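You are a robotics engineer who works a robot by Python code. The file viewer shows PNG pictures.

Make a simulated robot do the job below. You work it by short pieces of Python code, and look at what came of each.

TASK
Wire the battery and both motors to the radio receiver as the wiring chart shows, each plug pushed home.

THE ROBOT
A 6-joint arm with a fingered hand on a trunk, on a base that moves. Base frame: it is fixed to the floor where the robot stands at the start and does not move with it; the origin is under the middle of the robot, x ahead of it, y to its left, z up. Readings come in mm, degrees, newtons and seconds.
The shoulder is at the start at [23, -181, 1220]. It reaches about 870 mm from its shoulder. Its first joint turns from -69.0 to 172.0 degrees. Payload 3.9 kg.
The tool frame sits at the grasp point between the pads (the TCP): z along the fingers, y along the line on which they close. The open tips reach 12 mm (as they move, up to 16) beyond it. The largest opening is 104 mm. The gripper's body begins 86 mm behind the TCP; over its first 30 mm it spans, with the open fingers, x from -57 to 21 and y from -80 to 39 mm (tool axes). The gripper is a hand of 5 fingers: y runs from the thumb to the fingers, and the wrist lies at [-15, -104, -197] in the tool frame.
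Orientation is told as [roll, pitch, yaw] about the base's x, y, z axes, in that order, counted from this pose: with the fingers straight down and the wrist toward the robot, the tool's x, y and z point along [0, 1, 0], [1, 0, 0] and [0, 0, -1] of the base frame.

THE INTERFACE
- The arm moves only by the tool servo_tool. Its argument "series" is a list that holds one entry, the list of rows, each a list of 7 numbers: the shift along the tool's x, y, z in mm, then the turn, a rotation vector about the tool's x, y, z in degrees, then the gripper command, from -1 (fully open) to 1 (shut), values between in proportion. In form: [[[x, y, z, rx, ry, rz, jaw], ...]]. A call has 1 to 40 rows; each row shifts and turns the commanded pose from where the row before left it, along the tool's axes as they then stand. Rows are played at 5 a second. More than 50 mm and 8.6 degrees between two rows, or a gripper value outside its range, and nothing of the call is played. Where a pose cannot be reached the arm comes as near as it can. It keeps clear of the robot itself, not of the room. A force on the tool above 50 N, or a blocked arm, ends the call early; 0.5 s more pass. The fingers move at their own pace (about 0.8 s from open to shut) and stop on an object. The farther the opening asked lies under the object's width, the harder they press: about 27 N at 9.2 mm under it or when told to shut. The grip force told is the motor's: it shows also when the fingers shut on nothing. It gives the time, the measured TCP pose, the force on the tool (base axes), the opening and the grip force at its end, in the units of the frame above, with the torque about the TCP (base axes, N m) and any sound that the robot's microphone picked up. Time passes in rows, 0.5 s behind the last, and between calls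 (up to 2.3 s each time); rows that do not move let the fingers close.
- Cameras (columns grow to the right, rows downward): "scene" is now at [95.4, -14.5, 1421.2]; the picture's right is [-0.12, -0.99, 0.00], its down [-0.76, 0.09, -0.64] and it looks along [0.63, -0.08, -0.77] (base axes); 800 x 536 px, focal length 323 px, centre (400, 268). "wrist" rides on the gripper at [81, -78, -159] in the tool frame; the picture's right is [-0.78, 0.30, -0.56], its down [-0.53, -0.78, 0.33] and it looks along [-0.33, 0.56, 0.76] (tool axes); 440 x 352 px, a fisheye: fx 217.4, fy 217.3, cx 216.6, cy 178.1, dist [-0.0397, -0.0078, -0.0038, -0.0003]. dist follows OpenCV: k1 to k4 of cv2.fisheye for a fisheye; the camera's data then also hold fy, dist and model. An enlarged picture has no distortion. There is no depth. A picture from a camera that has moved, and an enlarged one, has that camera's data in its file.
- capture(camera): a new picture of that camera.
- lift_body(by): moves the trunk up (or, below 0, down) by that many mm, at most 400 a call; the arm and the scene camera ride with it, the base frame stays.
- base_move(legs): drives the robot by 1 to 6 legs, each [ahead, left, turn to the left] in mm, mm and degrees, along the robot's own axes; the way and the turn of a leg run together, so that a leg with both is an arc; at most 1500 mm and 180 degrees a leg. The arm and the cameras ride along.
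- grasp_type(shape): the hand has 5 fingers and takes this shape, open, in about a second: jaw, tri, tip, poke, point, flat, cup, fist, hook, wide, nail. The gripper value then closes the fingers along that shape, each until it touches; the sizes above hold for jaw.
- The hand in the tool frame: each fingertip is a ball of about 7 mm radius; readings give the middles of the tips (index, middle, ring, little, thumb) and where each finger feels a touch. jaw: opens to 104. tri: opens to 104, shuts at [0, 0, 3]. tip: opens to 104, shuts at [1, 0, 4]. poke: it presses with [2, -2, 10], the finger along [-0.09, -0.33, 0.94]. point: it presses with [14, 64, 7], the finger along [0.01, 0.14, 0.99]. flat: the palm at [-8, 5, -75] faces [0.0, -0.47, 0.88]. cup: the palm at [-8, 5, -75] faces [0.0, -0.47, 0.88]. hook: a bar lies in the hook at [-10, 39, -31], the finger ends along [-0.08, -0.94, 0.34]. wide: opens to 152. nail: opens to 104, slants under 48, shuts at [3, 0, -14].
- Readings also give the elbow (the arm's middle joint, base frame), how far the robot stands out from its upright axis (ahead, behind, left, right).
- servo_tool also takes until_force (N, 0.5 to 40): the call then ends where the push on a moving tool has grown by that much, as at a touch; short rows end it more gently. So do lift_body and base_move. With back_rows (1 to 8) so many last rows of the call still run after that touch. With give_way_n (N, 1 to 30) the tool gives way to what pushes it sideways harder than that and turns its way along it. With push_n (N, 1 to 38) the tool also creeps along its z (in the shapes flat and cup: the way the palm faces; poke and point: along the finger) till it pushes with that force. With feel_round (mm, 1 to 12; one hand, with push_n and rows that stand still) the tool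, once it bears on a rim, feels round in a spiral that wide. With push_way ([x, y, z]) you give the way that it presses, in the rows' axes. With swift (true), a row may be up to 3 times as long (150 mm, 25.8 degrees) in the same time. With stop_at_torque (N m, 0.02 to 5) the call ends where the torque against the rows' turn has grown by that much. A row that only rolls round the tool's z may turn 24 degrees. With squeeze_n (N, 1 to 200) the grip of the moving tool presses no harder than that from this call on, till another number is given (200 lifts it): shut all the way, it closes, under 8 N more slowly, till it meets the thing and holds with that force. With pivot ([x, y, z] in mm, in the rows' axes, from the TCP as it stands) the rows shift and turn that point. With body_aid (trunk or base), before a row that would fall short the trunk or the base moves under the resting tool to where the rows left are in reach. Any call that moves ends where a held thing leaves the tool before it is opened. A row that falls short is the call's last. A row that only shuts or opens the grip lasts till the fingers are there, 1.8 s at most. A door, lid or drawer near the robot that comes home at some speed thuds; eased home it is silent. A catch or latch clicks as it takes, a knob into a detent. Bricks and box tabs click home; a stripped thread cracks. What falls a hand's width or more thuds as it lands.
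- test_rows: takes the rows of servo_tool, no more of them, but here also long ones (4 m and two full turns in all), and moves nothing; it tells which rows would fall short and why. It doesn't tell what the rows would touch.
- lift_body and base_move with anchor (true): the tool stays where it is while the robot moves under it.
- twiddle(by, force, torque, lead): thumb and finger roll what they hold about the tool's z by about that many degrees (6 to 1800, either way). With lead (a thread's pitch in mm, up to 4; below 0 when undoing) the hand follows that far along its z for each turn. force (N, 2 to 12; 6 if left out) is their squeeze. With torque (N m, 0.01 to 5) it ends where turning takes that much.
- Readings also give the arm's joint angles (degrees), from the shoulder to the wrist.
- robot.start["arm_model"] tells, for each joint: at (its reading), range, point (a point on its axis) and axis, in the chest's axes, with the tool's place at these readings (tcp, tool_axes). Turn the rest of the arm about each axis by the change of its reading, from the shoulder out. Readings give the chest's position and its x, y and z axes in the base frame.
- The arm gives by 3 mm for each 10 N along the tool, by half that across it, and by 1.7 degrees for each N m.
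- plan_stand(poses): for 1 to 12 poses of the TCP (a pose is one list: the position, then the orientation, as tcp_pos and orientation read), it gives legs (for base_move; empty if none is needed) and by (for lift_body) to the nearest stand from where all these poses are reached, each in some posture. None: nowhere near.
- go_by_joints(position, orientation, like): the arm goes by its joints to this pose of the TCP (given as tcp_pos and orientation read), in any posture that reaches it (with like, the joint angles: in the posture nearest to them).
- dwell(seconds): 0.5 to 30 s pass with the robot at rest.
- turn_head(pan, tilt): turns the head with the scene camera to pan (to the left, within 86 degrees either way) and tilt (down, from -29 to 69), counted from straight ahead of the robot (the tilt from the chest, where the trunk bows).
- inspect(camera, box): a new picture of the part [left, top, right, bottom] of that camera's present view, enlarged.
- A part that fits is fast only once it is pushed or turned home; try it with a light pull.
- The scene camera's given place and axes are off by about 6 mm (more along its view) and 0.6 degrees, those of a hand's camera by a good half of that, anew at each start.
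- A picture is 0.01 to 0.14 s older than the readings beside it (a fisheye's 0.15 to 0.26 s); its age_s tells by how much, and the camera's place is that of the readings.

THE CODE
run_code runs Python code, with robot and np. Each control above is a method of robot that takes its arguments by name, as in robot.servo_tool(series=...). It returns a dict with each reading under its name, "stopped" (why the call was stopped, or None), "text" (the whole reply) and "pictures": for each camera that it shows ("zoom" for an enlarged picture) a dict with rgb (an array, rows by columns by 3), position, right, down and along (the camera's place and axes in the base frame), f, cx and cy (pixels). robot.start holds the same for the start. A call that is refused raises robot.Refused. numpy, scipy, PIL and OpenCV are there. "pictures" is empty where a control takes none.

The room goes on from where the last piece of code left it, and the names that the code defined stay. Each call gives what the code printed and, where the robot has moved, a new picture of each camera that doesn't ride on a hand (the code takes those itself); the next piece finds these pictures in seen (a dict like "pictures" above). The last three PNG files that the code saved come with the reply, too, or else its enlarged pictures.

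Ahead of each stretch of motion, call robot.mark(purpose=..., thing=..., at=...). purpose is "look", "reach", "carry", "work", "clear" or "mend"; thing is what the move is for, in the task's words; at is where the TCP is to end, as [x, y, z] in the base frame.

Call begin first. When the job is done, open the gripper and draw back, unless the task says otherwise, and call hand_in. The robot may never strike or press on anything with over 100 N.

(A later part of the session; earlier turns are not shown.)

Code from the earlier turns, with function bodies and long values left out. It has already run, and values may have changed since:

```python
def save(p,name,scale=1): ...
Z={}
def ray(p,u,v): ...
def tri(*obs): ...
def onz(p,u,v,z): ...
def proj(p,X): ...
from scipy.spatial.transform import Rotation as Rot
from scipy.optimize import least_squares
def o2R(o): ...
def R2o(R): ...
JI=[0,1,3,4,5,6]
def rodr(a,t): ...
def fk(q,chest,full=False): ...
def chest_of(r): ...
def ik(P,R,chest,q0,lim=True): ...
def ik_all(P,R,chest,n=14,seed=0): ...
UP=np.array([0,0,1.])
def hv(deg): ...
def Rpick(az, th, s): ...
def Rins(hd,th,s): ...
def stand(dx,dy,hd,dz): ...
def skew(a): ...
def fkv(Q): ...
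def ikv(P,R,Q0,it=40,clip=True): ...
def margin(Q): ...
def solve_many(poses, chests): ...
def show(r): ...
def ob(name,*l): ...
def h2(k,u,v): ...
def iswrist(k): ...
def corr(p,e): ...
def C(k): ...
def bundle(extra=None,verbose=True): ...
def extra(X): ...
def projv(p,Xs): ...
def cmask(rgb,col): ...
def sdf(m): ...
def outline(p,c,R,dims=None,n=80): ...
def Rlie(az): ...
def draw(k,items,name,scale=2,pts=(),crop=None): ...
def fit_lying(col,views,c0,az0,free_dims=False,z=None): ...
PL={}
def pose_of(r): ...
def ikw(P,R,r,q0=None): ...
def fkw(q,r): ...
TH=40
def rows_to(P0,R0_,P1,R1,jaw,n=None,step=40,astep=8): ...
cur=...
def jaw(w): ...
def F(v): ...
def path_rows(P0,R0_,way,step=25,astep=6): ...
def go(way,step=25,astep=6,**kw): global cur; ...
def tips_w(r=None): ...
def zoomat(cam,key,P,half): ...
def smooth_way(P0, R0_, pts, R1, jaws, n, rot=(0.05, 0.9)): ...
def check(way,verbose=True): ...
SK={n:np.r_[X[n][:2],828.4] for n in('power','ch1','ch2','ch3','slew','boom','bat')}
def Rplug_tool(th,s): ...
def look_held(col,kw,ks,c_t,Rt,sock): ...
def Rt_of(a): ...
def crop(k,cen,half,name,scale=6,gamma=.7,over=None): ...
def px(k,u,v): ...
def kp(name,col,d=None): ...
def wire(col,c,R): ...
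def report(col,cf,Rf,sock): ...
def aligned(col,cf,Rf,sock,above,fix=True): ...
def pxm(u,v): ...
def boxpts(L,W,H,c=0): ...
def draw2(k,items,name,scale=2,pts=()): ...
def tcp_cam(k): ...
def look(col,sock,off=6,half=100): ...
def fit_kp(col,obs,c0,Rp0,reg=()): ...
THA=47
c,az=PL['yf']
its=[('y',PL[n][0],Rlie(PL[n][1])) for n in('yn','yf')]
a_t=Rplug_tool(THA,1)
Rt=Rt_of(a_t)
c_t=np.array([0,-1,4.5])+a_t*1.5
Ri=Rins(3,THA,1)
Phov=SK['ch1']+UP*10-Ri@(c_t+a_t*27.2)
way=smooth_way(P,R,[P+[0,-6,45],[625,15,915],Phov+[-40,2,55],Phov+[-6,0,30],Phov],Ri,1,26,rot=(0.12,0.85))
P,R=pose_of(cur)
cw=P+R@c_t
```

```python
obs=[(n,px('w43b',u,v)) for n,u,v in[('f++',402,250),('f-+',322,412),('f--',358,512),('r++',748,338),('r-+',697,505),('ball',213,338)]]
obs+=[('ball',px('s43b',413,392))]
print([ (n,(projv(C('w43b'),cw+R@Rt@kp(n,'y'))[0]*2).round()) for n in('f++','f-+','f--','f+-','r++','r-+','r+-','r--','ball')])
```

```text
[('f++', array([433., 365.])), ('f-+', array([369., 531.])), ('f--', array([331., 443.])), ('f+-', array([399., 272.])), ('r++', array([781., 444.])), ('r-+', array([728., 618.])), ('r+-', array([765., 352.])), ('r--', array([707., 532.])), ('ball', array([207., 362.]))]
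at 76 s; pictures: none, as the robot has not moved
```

```python
def fit_kp(col,obs,c0,Rp0,reg=(),ymid=None):
    cams={o[1][0]:C(o[1][0]) for o in list(obs)+list(reg)}
    P,R=pose_of(cur)
    def res(x):
        Rp=Rot.from_rotvec(np.radians(x[3:6])).as_matrix()@Rp0;out=[]
        for n,(k,u,v) in list(obs)+list(reg):
            mir=n.endswith('~');m=n.rstrip('~')
            Xw=(SK[m] if m in SK else x[:3]+Rp@kp(m,col)).copy()
            if mir: Xw[2]=2*(828.4+x[12])-Xw[2]
            Xw=Xw+(x[6:9] if iswrist(k) else x[9:12])
            mm=np.linalg.norm(Xw-cams[k]['position'])/cams[k]['f']
            out+=list((projv(cams[k],Xw)[0]-[u,v])*mm/(.6 if mir else .2 if iswrist(k) else .3))
        out+=list(x[6:9]/1.5)+list(x[3:6]/20)+list(x[9:12]/.4)+[(x[12]+.3)/.4]
        if ymid is not None: out.append((R[:,1]@(x[:3]-P)-ymid)/1.5)
        return np.array(out)
    s=least_squares(res,np.r_[c0,np.zeros(10)],loss='soft_l1');x=s.x
    Rp=Rot.from_rotvec(np.radians(x[3:6])).as_matrix()@Rp0
    with np.printoptions(precision=2): print('fit',x,'rms',np.sqrt(np.mean(s.fun**2)).round(2),'worst',np.abs(s.fun).max().round(1),np.abs(s.fun).argmax()//2,'sd',np.sqrt(np.diag(np.linalg.inv(s.jac.T@s.jac)))[:6])
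    return x[:3],Rp
obs=[(n,px('w43b',u,v)) for n,u,v in[('f+-',402,250),('f--',322,412),('f-+',358,512),('r+-',748,338),('r--',697,505),('ball',213,338)]]
obs+=[('ball',px('s43b',413,390)),('ball~',px('s43b',480,790)),('ball~',px('w43c',485,232))]
reg=[('ch2',px('w43c',376,546)),('ch1',px('s43b',517,624))]
cf,Rf=fit_kp('y',obs,cw,R@Rt,reg,ymid=0);report('y',cf,Rf,'ch1')
cf2,Rf2=fit_kp('y',obs[:6],cw,R@Rt,reg,ymid=0);report('y',cf2,Rf2,'ch1')
```

```text
fit [756.76 -62.3  867.49   1.69  -0.29  -4.19  -1.56  -0.2   -0.92  -0.05   0.02  -0.07   0.08] rms 0.87 worst 2.8 3 sd [0.7  0.44 0.48 0.84 1.13 1.15]
tip [756.79 -61.55 840.3 ] to socket [ -4.32  -1.44 -11.9 ] axis [ 0.    0.03 -1.  ] tilt 1.6 in tool [-0.27  0.51  7.44] [0.73 0.03 0.69]
fit [756.23 -62.41 868.1    2.06  -0.88  -4.25  -0.62   0.09  -1.65   0.03   0.02   0.02  -0.3 ] rms 0.75 worst 2.3 3 sd [2.21 1.   1.08 0.9  1.23 1.16]
tip [756.54 -61.49 840.92] to socket [ -4.07  -1.5  -12.52] axis [ 0.01  0.03 -1.  ] tilt 2.0 in tool [-0.34  0.43  6.63] [0.72 0.03 0.69]
at 76 s; pictures: none, as the robot has not moved
```

```python
P,R=pose_of(cur);c_t=R.T@(cf-P);Rt=R.T@Rf
P1,R1=aligned('y',cf,Rf,'ch1',3)
robot.mark(purpose='work',thing='yellow lead plug into CH 1',at=F(P1-UP*17))
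go([(P1,R1,1,2),(P1-UP*8,R1,1,6)],until_force=3)
P,R=pose_of(cur);cw=P+R@c_t
zoomat('wrist','w44',cw-UP*12,34);crop('w44',(220,220),220,'o1.png',2,gamma=.55,over=wire('y',cw,R@Rt))
zoomat('scene','s44',SK['ch1']+UP*8,24);crop('s44',SK['ch1']+UP*4,100,'o3.png',5,gamma=.6)
```

```text
stopped stopped in row 8: the force on the tool changed by as much as was asked; the commanded pose now lies on the row's line, as far along as the tool got | t 78.3 | tcp_pos [746.3, -62.8, 855.1] | orientation [-47.0, 1.6, 93.5] | contact_force [-0.6, 1.2, 2.2] | torque [0.03, 0.0, -0.02] | width 7.2 | grasp_force 18.9 | joint angles [34.2, 37.4, 0.0, 67.3, 81.5, -76.0, -126.0] | 
{'touch': [[1.4, 6.8, 4.5], None, None, None, [0.0, -5.9, 2.8]], "joints allow a turn about the tool's z of": [80.0, -60.0], 'stopped in row 8': "the force on the tool changed by as much as was asked; the commanded pose now lies on the row's line, as far along as the tool got"}
 err [-0.6  0.9 -0.4] [ 0.1 -0.4  0.5] tips [0.9, 10.8, 4.3] [0.1, -10.0, 2.5]
at 78 s; pictures: scene, o1.png, o3.png
```

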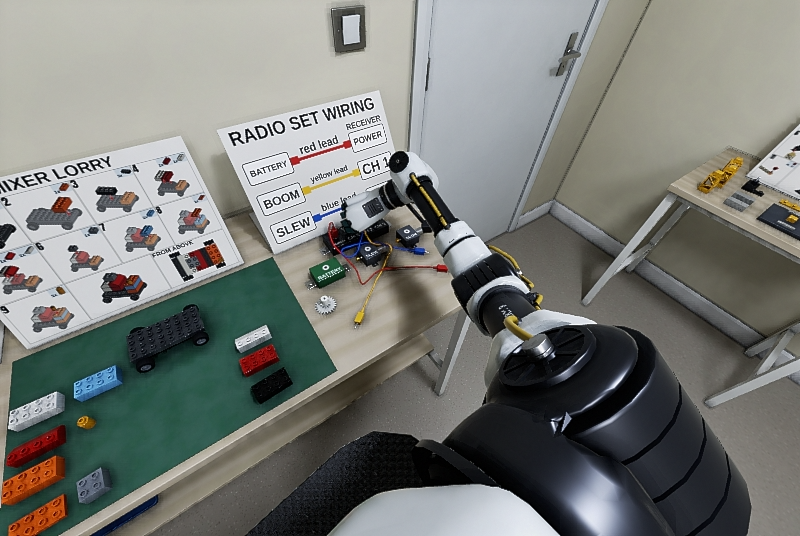

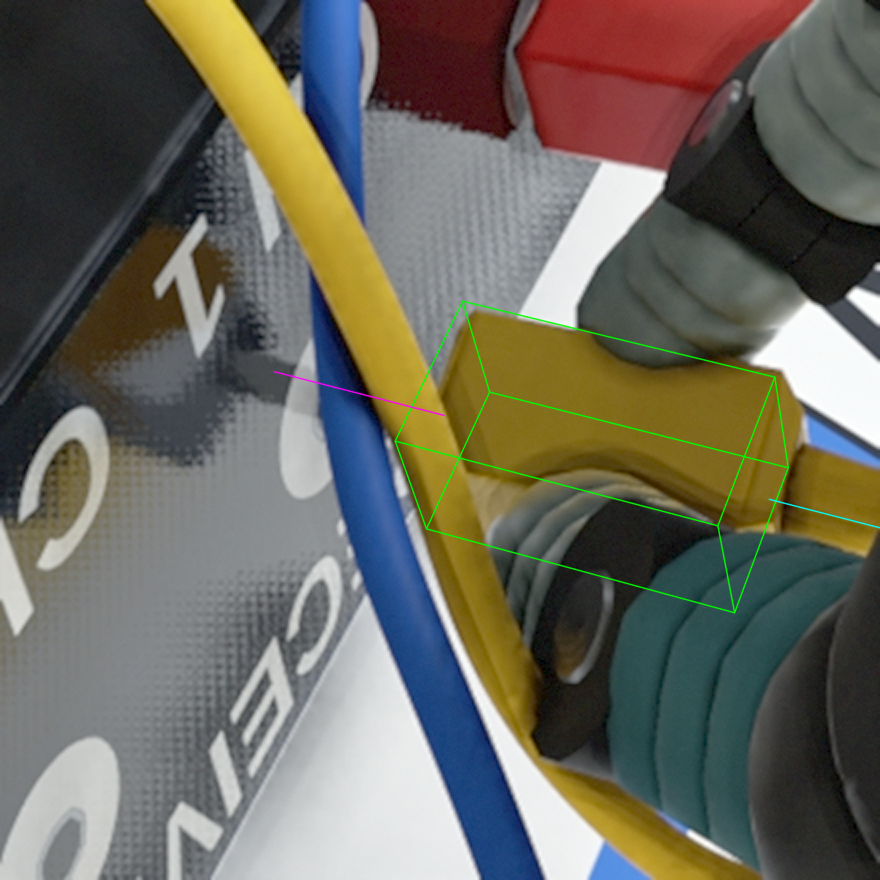

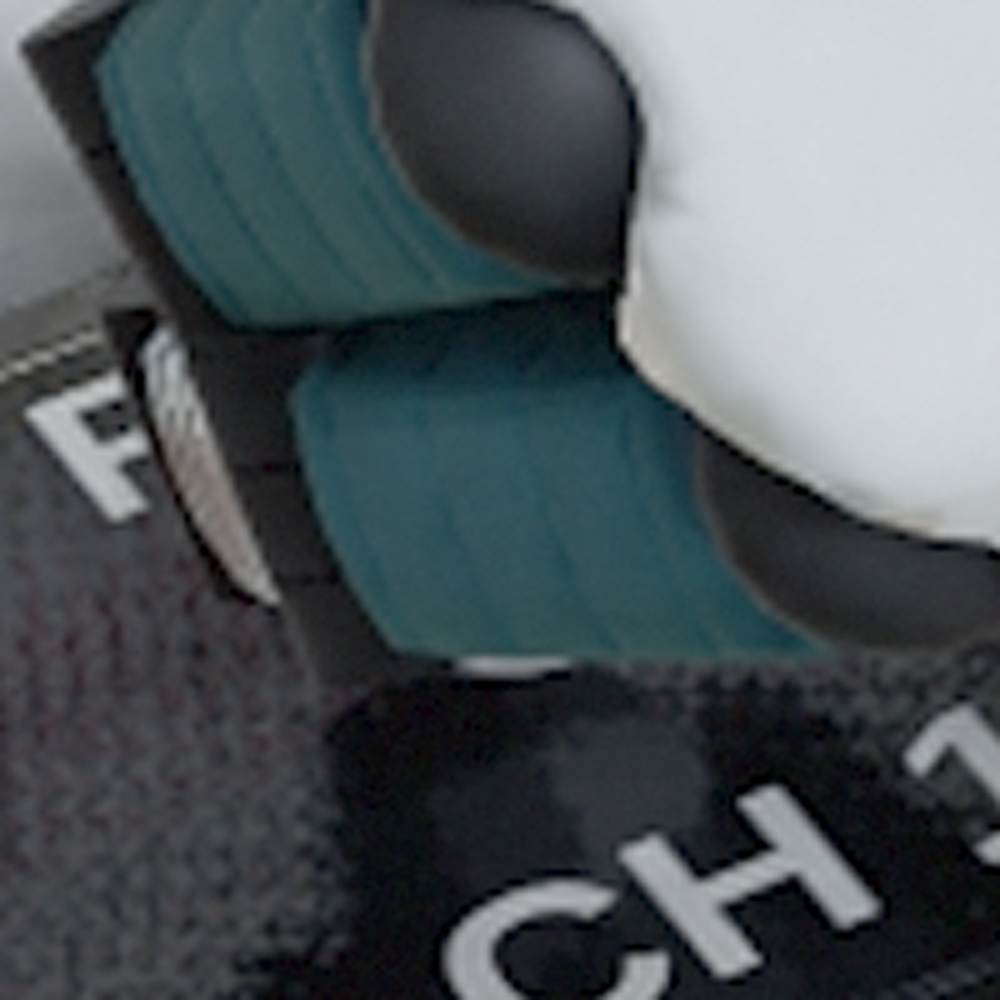

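```python
obs=[(n,px('w44',u,v)) for n,u,v in[('f+-',474,307),('r+-',780,370),('r--',726,525)]]
cf,Rf=fit_kp('y',obs,cw,R@Rt,[('ch2',px('w44',60,852))],ymid=.5);report('y',cf,Rf,'ch1')
print(Z['w44']['position']-Z['w43']['position'])
```

```text
fit [752.42 -61.4  851.7    0.14  -4.58   4.17  -0.06   0.01  -0.42   0.     0.     0.    -0.3 ] rms 0.17 worst 0.4 9 sd [2.59 1.4  1.05 0.76 1.81 2.59]
tip [754.78 -61.19 824.6 ] to socket [-2.31 -1.81  3.8 ] axis [ 0.09  0.01 -1.  ] tilt 5.0 in tool [-1.76  1.12  6.83] [0.67 0.03 0.74]
[ -3.4   1.5 -14.2]
at 78 s; pictures: none, as the robot has not moved
```

```python
P,R=pose_of(cur)
go([(P+[0,-.5,-24],R,1,12)],until_force=15)
P,R=pose_of(cur);cw=P+R@c_t
zoomat('wrist','w45',cw-UP*6,34);crop('w45',(220,220),220,'o1.png',2,gamma=.55,over=wire('y',SK['ch1']+UP*14,R@Rt))
```

```text
stopped stopped in row 9: the force on the tool changed by as much as was asked; the commanded pose now lies on the row's line, as far along as the tool got | t 80.6 | tcp_pos [746.1, -62.5, 850.2] | orientation [-47.2, 1.5, 93.6] | contact_force [-0.9, 0.6, 5.5] | torque [0.07, -0.02, 0.01] | width 6.0 | grasp_force 27.1 | joint angles [34.1, 37.2, 0.0, 66.5, 81.8, -75.7, -126.9] | 
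{'touch': [[1.0, 7.2, 3.8], None, None, None, [-1.1, -5.7, 3.0]], "joints allow a turn about the tool's z of": [80.0, -60.0], 'stopped in row 9': "the force on the tool changed by as much as was asked; the commanded pose now lies on the row's line, as far along as the tool got"}
 err [-0.2  0.8 19.1] [ 0.1 -0.2  0.1] tips [0.9, 10.8, 4.3] [-1.3, -10.6, 3.1]
at 81 s; pictures: scene, o1.png
```

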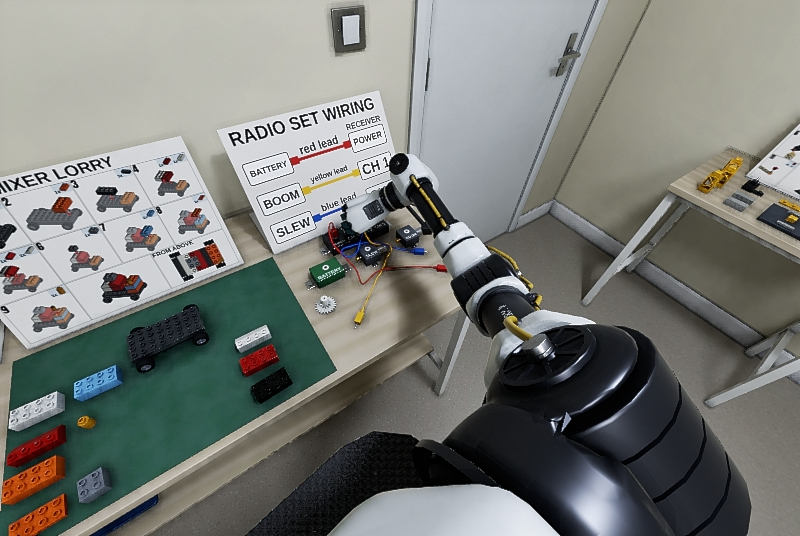

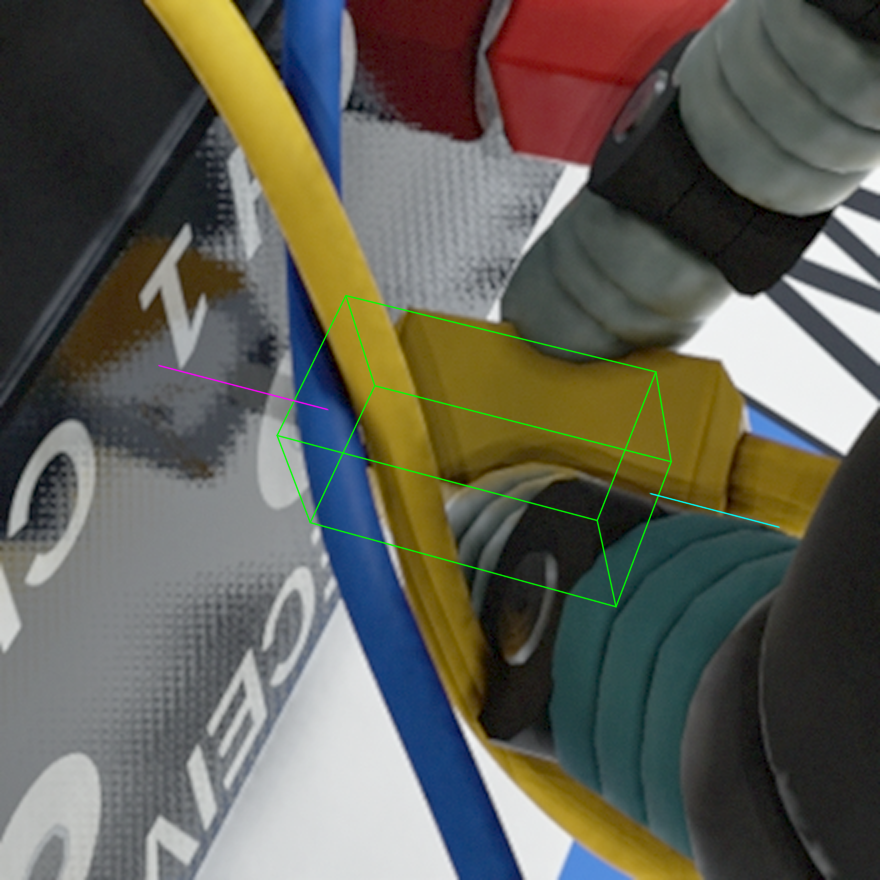

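```python
zoomat('wrist','w45b',cw+UP*2,22);crop('w45b',(220,220),220,'o1.png',2,gamma=.5)
zoomat('wrist','w45c',(SK['ch1']+SK['ch2'])/2+UP*5,60);crop('w45c',(220,220),220,'o2.png',2,gamma=.7,over=wire('r',SK['power']+UP*14,Rt_of(-UP) if False else np.c_[-UP,hv(5),np.cross(-UP,hv(5))]))
print([(n,(projv(C('w45c'),SK[n])[0]*2).round()) for n in('ch1','ch2','power','ch3')])
```

```text
[('ch1', array([506., 258.])), ('ch2', array([377., 489.])), ('power', array([608.,  79.])), ('ch3', array([195., 811.]))]
at 81 s; pictures: o1.png, o2.png
```

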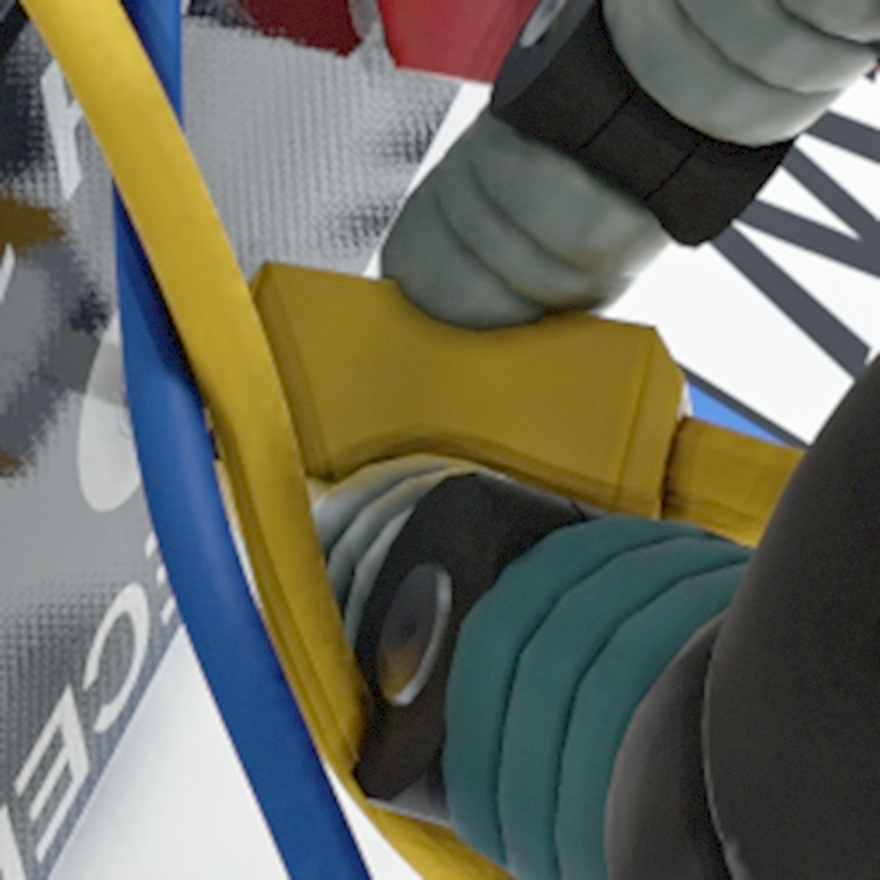

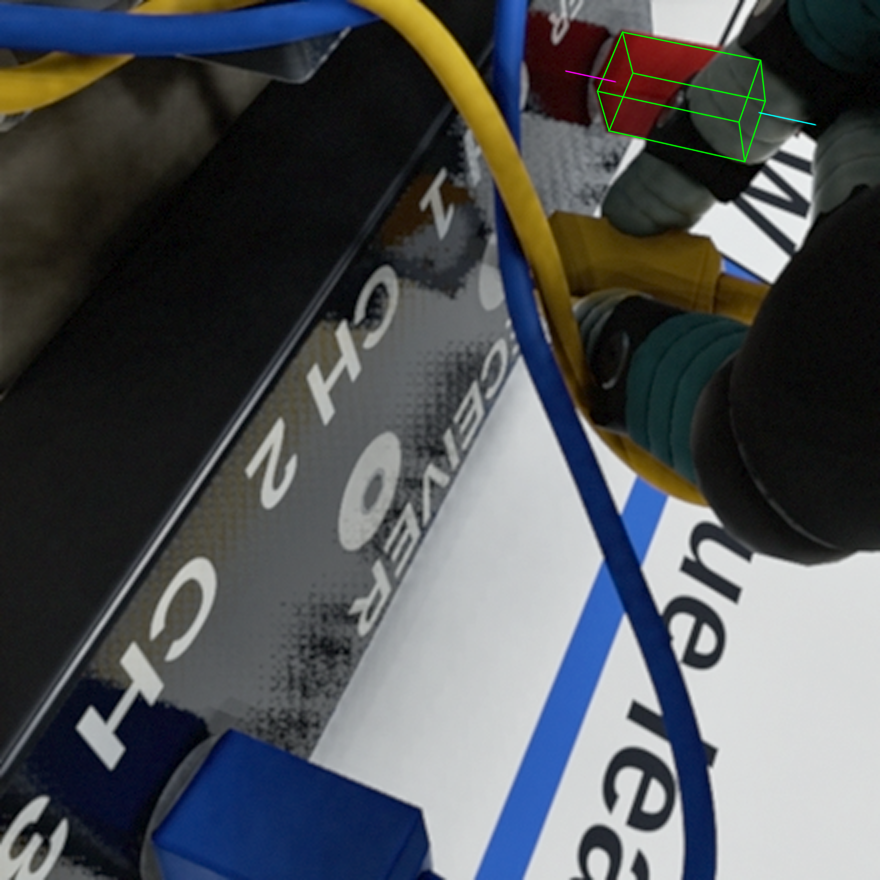

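```python
P,R=pose_of(cur)
d=np.array([1.0,-1.8,0])
go([(P+d+UP*1,R,1,1),(P+d-UP*17,R,1,9)],until_force=17)
P,R=pose_of(cur);cw=P+R@c_t
zoomat('wrist','w46',cw-UP*6,34);crop('w46',(220,220),220,'o1.png',2,gamma=.55,over=wire('y',SK['ch1']+UP*14,R@Rt))
```

```text
stopped None | t 83.0 | tcp_pos [746.5, -63.8, 841.2] | orientation [-47.6, 1.5, 93.2] | contact_force [-4.5, 1.5, 18.9] | torque [0.14, -0.02, 0.04] | width 6.1 | grasp_force 27.0 | joint angles [34.7, 36.5, 0.0, 63.8, 81.6, -75.0, -129.1] | 
{'touch': [[1.0, 7.5, 4.3], None, None, None, [-2.0, -4.8, 1.5]], "joints allow a turn about the tool's z of": [80.0, -60.0], 'heard': 'snap'}
 err [-0.6  0.5  8. ] [ 0.  -0.4 -0.4] tips [0.9, 10.8, 4.3] [-2.8, -10.0, 1.8]
at 83 s; pictures: scene, o1.png
```

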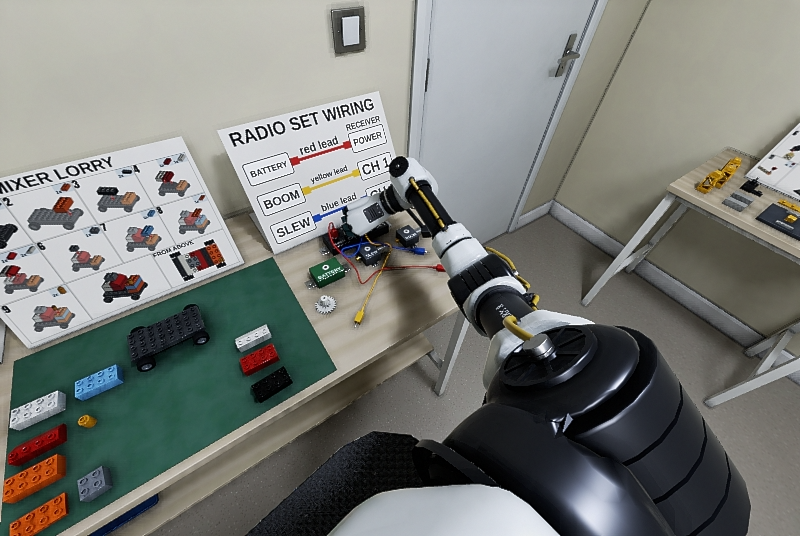

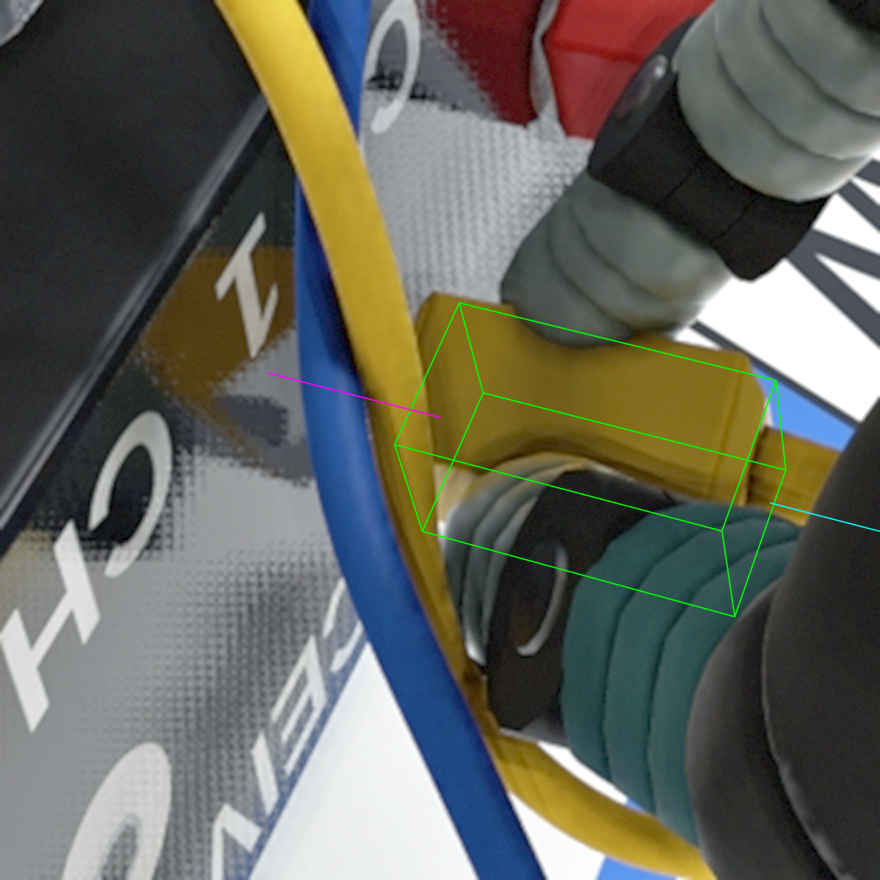

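```python
P,R=pose_of(cur)
robot.mark(purpose='work',thing='yellow lead plug in CH 1, light pull',at=F(P+UP*3))
go([(P+[-.5,0,13.5],R,1,4),(P+[-.5,0,13.5],R,1,1)])
P,R=pose_of(cur);cw=P+R@c_t
zoomat('wrist','w47',cw+UP*5,70);crop('w47',(220,220),220,'o1.png',2,gamma=.55,over=wire('y',SK['ch1']+UP*14,R@Rt))
Z['s47']=robot.inspect(camera='scene',box=[300,195,480,335])['pictures']['zoom'];save(Z['s47'],'o2.png',2)
```

```text
stopped None | t 84.2 | tcp_pos [746.4, -64.0, 845.0] | orientation [-46.8, 1.4, 93.2] | contact_force [-2.0, 2.6, 2.1] | torque [0.1, 0.04, 0.05] | width 6.1 | grasp_force 26.6 | joint angles [34.5, 36.8, 0.0, 65.2, 81.3, -75.6, -127.4] | 
{'touch': [[0.2, 7.9, 3.2], None, None, None, [-0.8, -4.7, 2.3]], "joints allow a turn about the tool's z of": [80.0, -60.0]}
 err [ 0.4 -0.2 -9.7] [ 0.1  0.8 -0. ] tips [0.9, 10.8, 4.3] [-1.0, -10.0, 3.7]
at 84 s; pictures: scene, o1.png, o2.png
```

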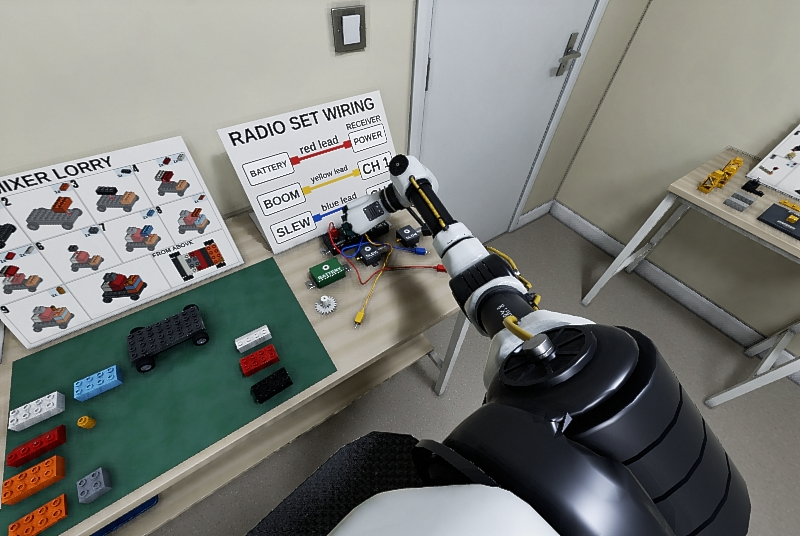

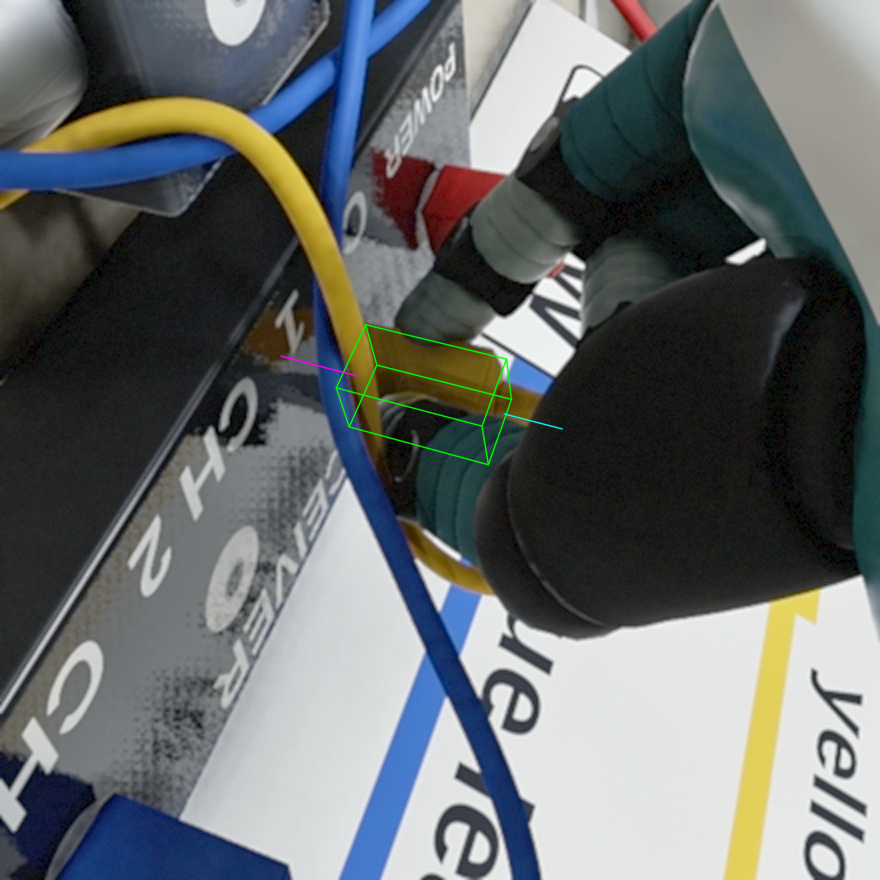

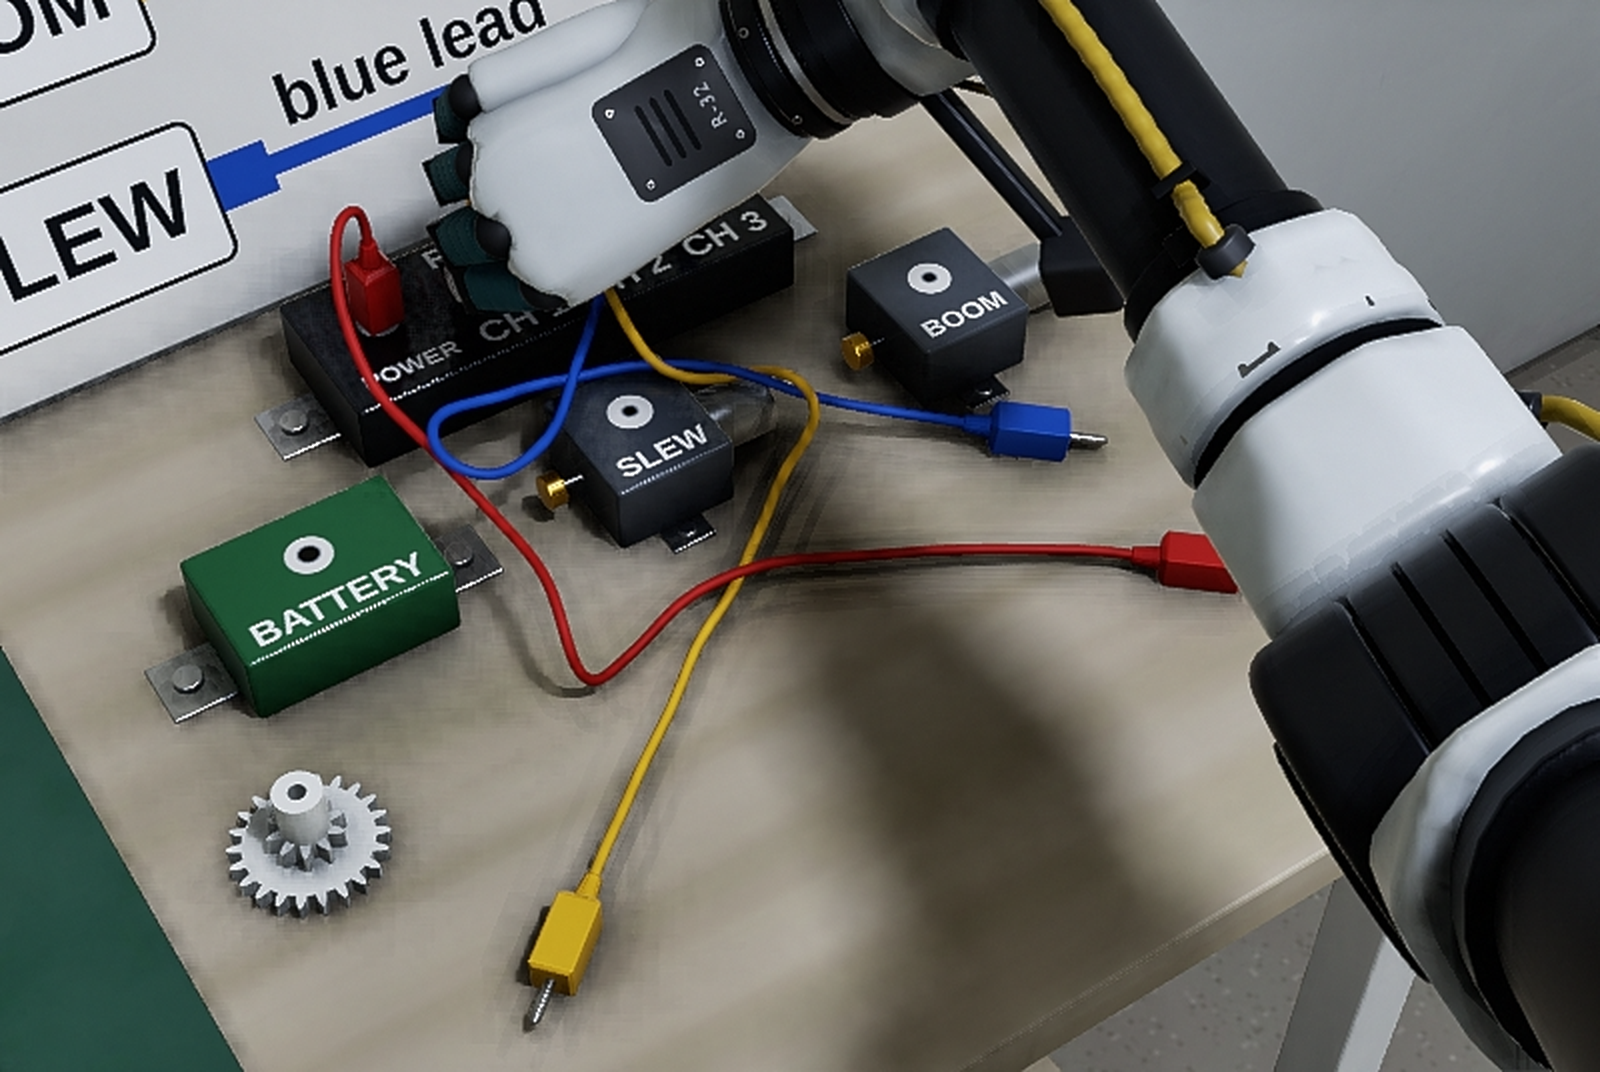

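```python
P,R=pose_of(cur)
go([(P+[-.7,.7,4.5],R,1,2),(P+[-.7,.7,4.5],R,1,1)])
if cur['contact_force'][2]<-2.5:
    P,R=pose_of(cur)
    robot.mark(purpose='clear',thing='yellow lead plug in CH 1',at=F(P-R[:,2]*45))
    go([(P-UP*3,R,1,1),(P-UP*3,R,jaw(24),2),(P-R[:,2]*44-R[:,1]*6+UP*3,R,jaw(24),3)],until_force=8)
    P,R=pose_of(cur)
    zoomat('wrist','w48',SK['ch1']+UP*25,60);crop('w48',(220,220),220,'o1.png',2,gamma=.55,over=wire('y',SK['ch1']+UP*14,R@Rt))
    Z['s48']=robot.inspect(camera='scene',box=[300,195,480,335])['pictures']['zoom'];save(Z['s48'],'o2.png',2)
```

```text
stopped None | t 84.8 | tcp_pos [745.5, -63.7, 845.4] | orientation [-46.5, 1.5, 93.1] | contact_force [0.2, 1.3, -6.6] | torque [0.02, 0.01, -0.01] | width 5.4 | grasp_force 27.1 | joint angles [33.9, 37.0, 0.0, 66.6, 81.1, -75.5, -126.4] | 
{'touch': [[1.5, 7.0, 3.7], None, None, None, [-0.5, -6.3, 3.2]], "joints allow a turn about the tool's z of": [80.0, -60.0]}
 err [-0.2 -0.4 -4.1] [-0.1  0.3 -0.1] tips [0.9, 10.8, 4.3] [0.5, -9.9, 2.5]
stopped None | t 89.1 | tcp_pos [712.8, -73.6, 882.9] | orientation [-46.8, 1.7, 93.0] | contact_force [0.8, -0.9, 0.0] | torque [-0.01, -0.01, 0.0] | width 26.8 | grasp_force 0.0 | joint angles [26.1, 45.2, 0.0, 79.0, 88.5, -73.5, -119.5] | 
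{"joints allow a turn about the tool's z of": [70.0, -70.0]}
 err [-1.1 -3.   4.1] [-0.2 -0.3 -0.1] tips [-0.5, 18.5, 4.6] [-0.8, -19.4, 2.5]
at 89 s; pictures: scene, o1.png, o2.png
```

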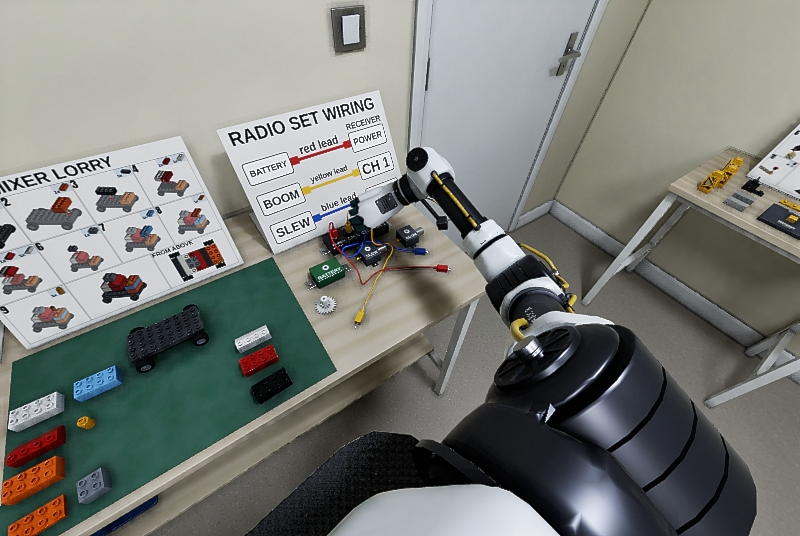

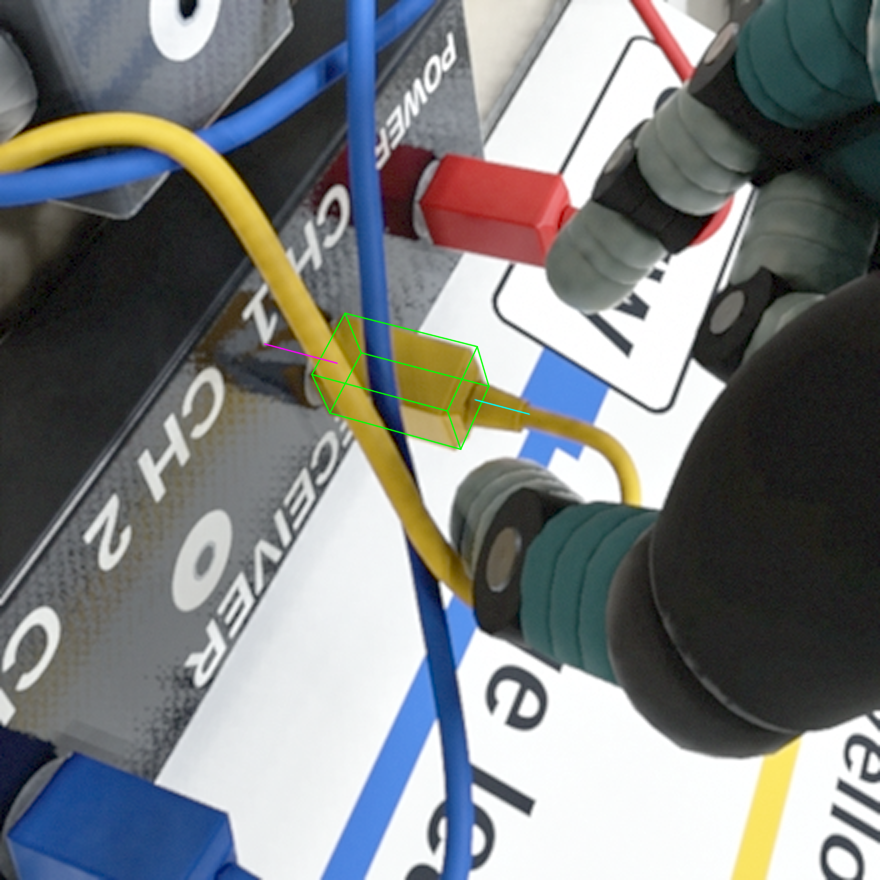

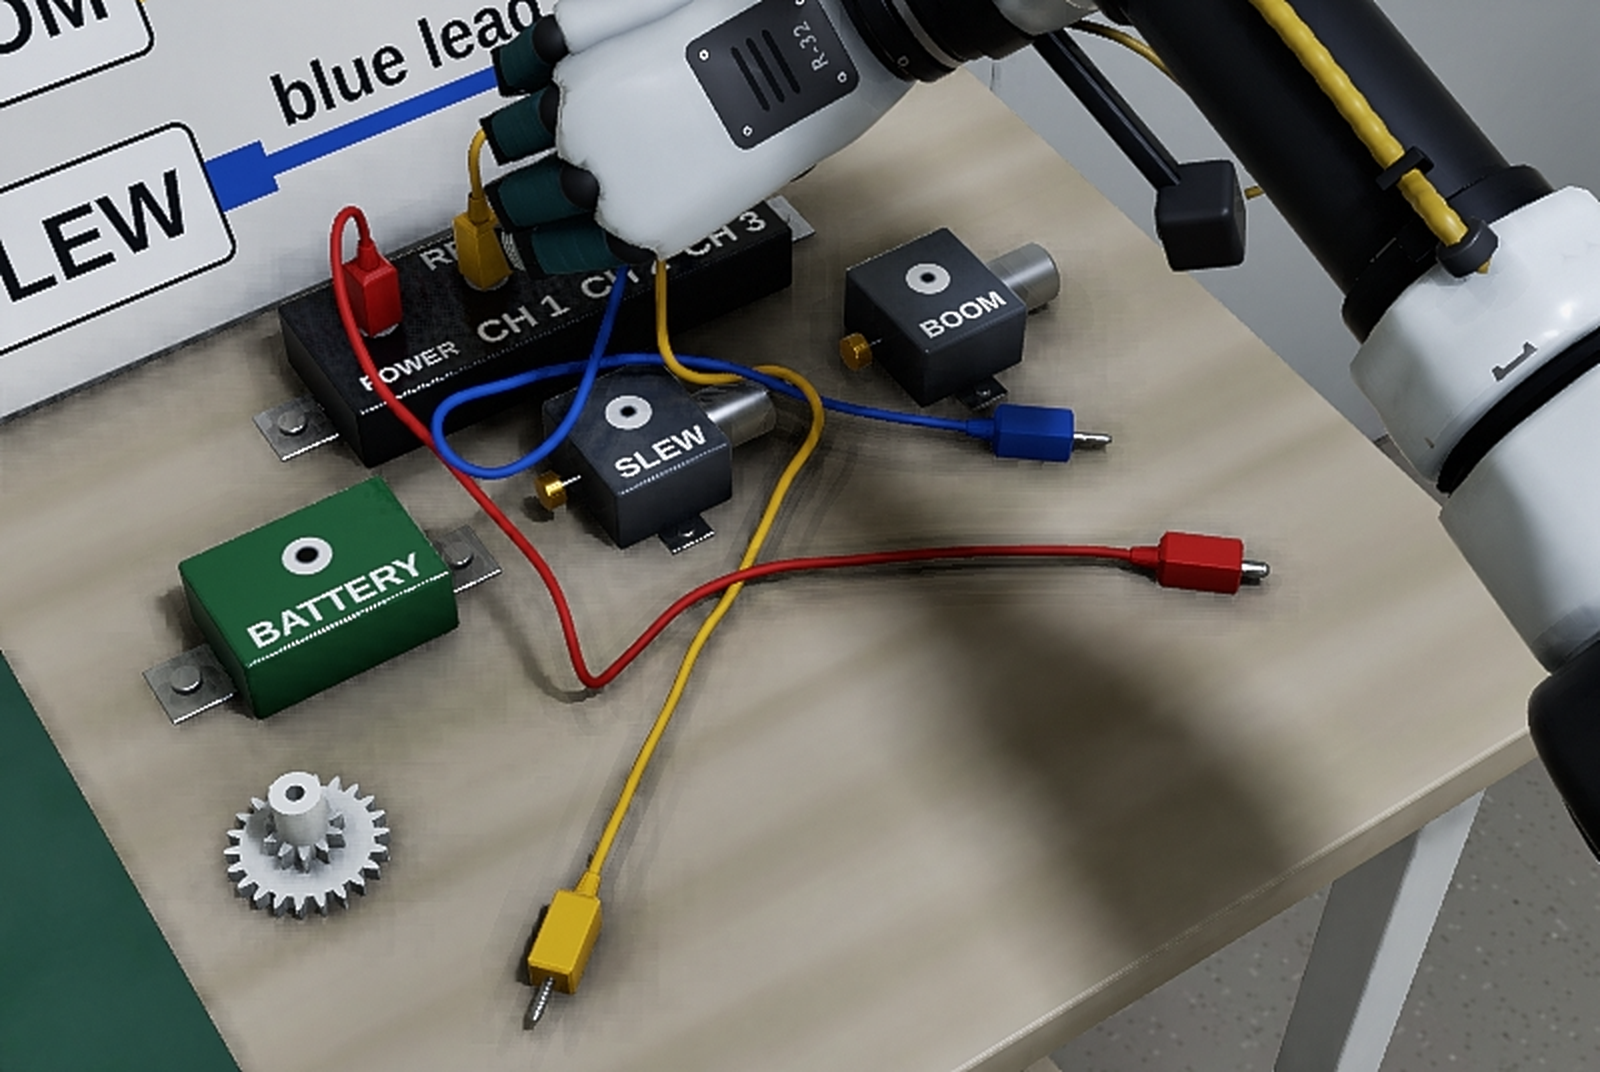

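```python
zoomat('scene','r1',np.array([545,-160,806.]),30)
x,e=fit_lying('r',['r1'],np.array([505,-171,806.5]),-128,z=806.5);print(x,e);PL['rf']=(x[:3],x[3])
x,e=fit_lying('b',['r1'],onz(C('s48'),*h2('',1035,433)[1:],806.5),-135,z=806.5);print(x,e);PL['bf']=(x[:3],x[3])
draw2('r1',[(n[0],PL[n][0],Rlie(PL[n][1])) for n in('rf','bf')],'o1.png',2)
c,az=PL['rf'];Rg=Rpick(az,TH,-1)
P,R=pose_of(cur)
Pg=c-hv(az)*0.5+UP*1-Rg@np.array([0,0,3.8])
way=smooth_way(P,R,[P+[-32,-5,28],[590,-125,915],Pg+[10,6,62],Pg+UP*20],Rg,jaw(24),24,rot=(0.12,0.85))
check(way)
```

```text
[ 512.4 -167.8  806.5 -139.8] 0.09119837830848253
[ 589.3 -168.4  806.5 -137.3] 0.14824592701161207
[[ 709.  -74.  887.   25.   46.   80.   90.  -73. -119.    0.  911.]
 [ 693.  -75.  903.   15.   53.   93.   88.  -60. -104.    0.  926.]
 [ 666.  -85.  917.   -1.   56.  112.   52.  -42.  -58.    0.  939.]
 [ 625. -105.  921.   -7.   50.  119.   16.  -52.  -22.    0.  940.]
 [ 581. -130.  912.   -5.   38.  119.   -7.  -69.   -9.    0.  928.]
 [ 543. -150.  892.    1.   27.  111.  -25.  -82.    0.    0.  906.]
 [ 522. -161.  867.   10.   21.   96.  -38.  -93.   13.    0.  878.]
 [ 516. -165.  842.   14.   19.   85.  -41.  -96.   22.    0.  853.]]
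[ 515. -166.  830.   14.   19.   84.  -41.  -95.   24.    0.  841.]
max row 17.5 8.1 margin 18.0 max dq 17.0
every row is in reach
at 89 s; pictures: scene, o1.png
```

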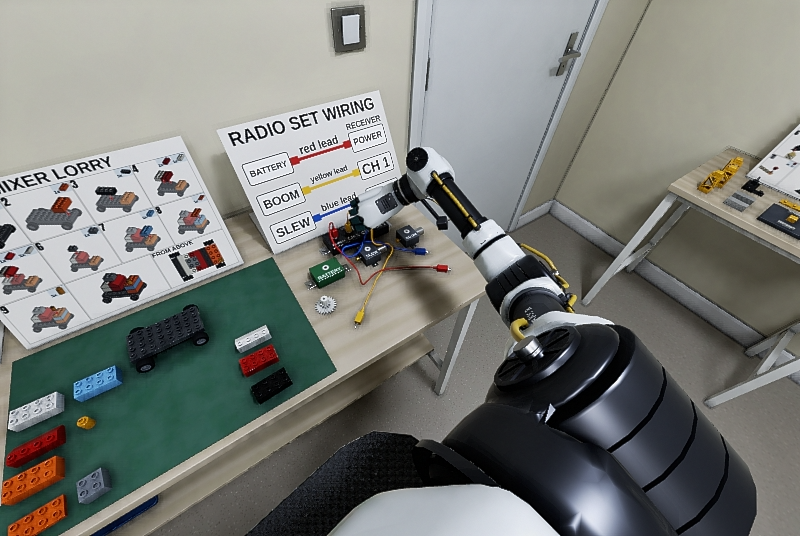

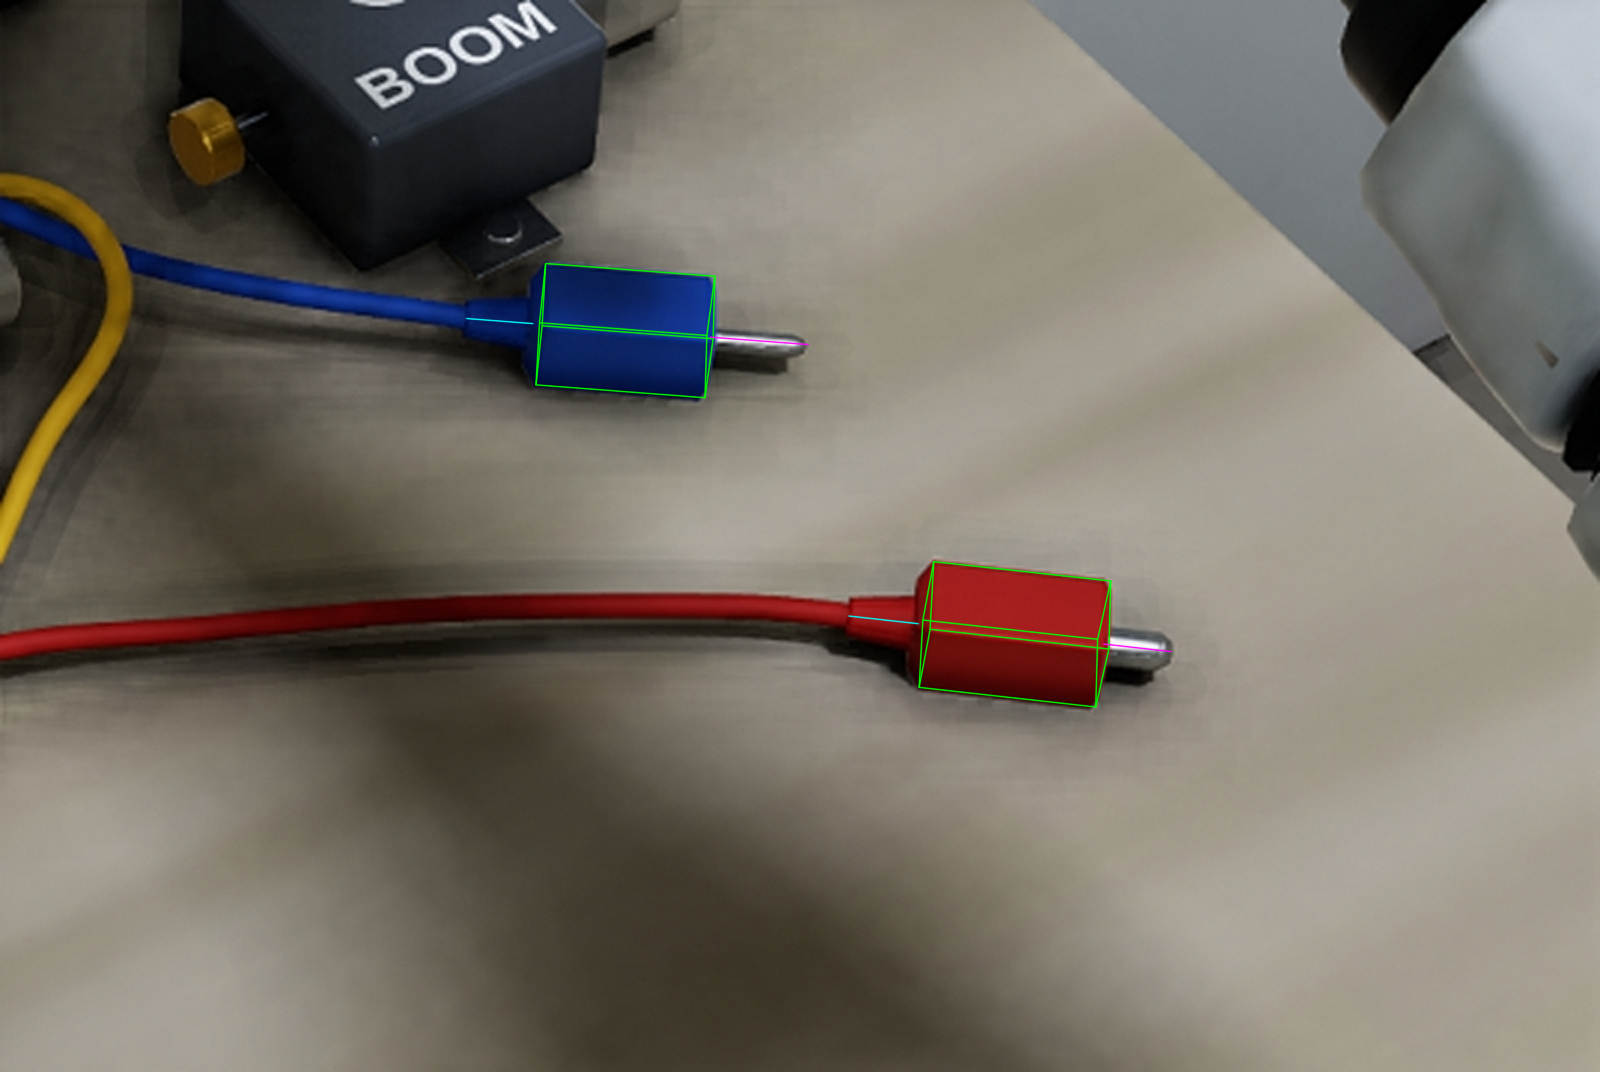

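```python
way=smooth_way(P,R,[P+[-32,-5,28],[590,-125,915],Pg+[10,6,62],Pg+UP*20],Rg,jaw(24),27,rot=(0.12,0.87))
robot.mark(purpose='reach',thing='red lead plug',at=F(Pg))
go(way)
def tcp_est(k):
    return (tcp_cam(k)+pose_of(cur)[0])/2
zoomat('wrist','w50',c+UP*10,45)
x,e=fit_lying('r',['w50'],c,az,z=806.3);print(x,e,c,az)
its=[('r',c,Rlie(az))]
draw2('w50',its,'o1.png',2,pts=[(t,7) for t in tips_w()[::4]])
zoomat('scene','r2',c+UP*15,30);draw2('r2',its,'o2.png',1,pts=[(t,7) for t in tips_w()[::4]])
print(tcp_cam('w50'),pose_of(cur)[0],fkw(np.array(cur['joint angles'])[JI],cur)[0]+[0,-2.5,-2.6],Pg+UP*20)
```

```text
stopped None | t 95.0 | tcp_pos [515.6, -163.5, 829.8] | orientation [-50.1, 0.1, -49.5] | contact_force [-0.4, 0.6, 0.7] | torque [0.01, -0.02, 0.0] | width 23.5 | grasp_force 0.1 | joint angles [13.7, 18.1, 0.0, 84.3, -41.6, -95.1, 23.3] | 
{"joints allow a turn about the tool's z of": [70.0, -90.0]}
 err [ 0.6  2.1 -0.1] [0.  0.1 0.3] tips [-0.5, 18.5, 4.6] [-0.3, -20.0, 3.4]
[ 513.7 -161.7  806.3 -137.1] 0.26100763210725736 [ 512.4 -167.8  806.5] -139.77167524917226
[ 516.2 -162.7  829.7] [ 515.6 -163.5  829.8] [ 514.3 -163.   829.6] [ 515.  -165.6  829.9]
at 95 s; pictures: scene, o1.png, o2.png
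```

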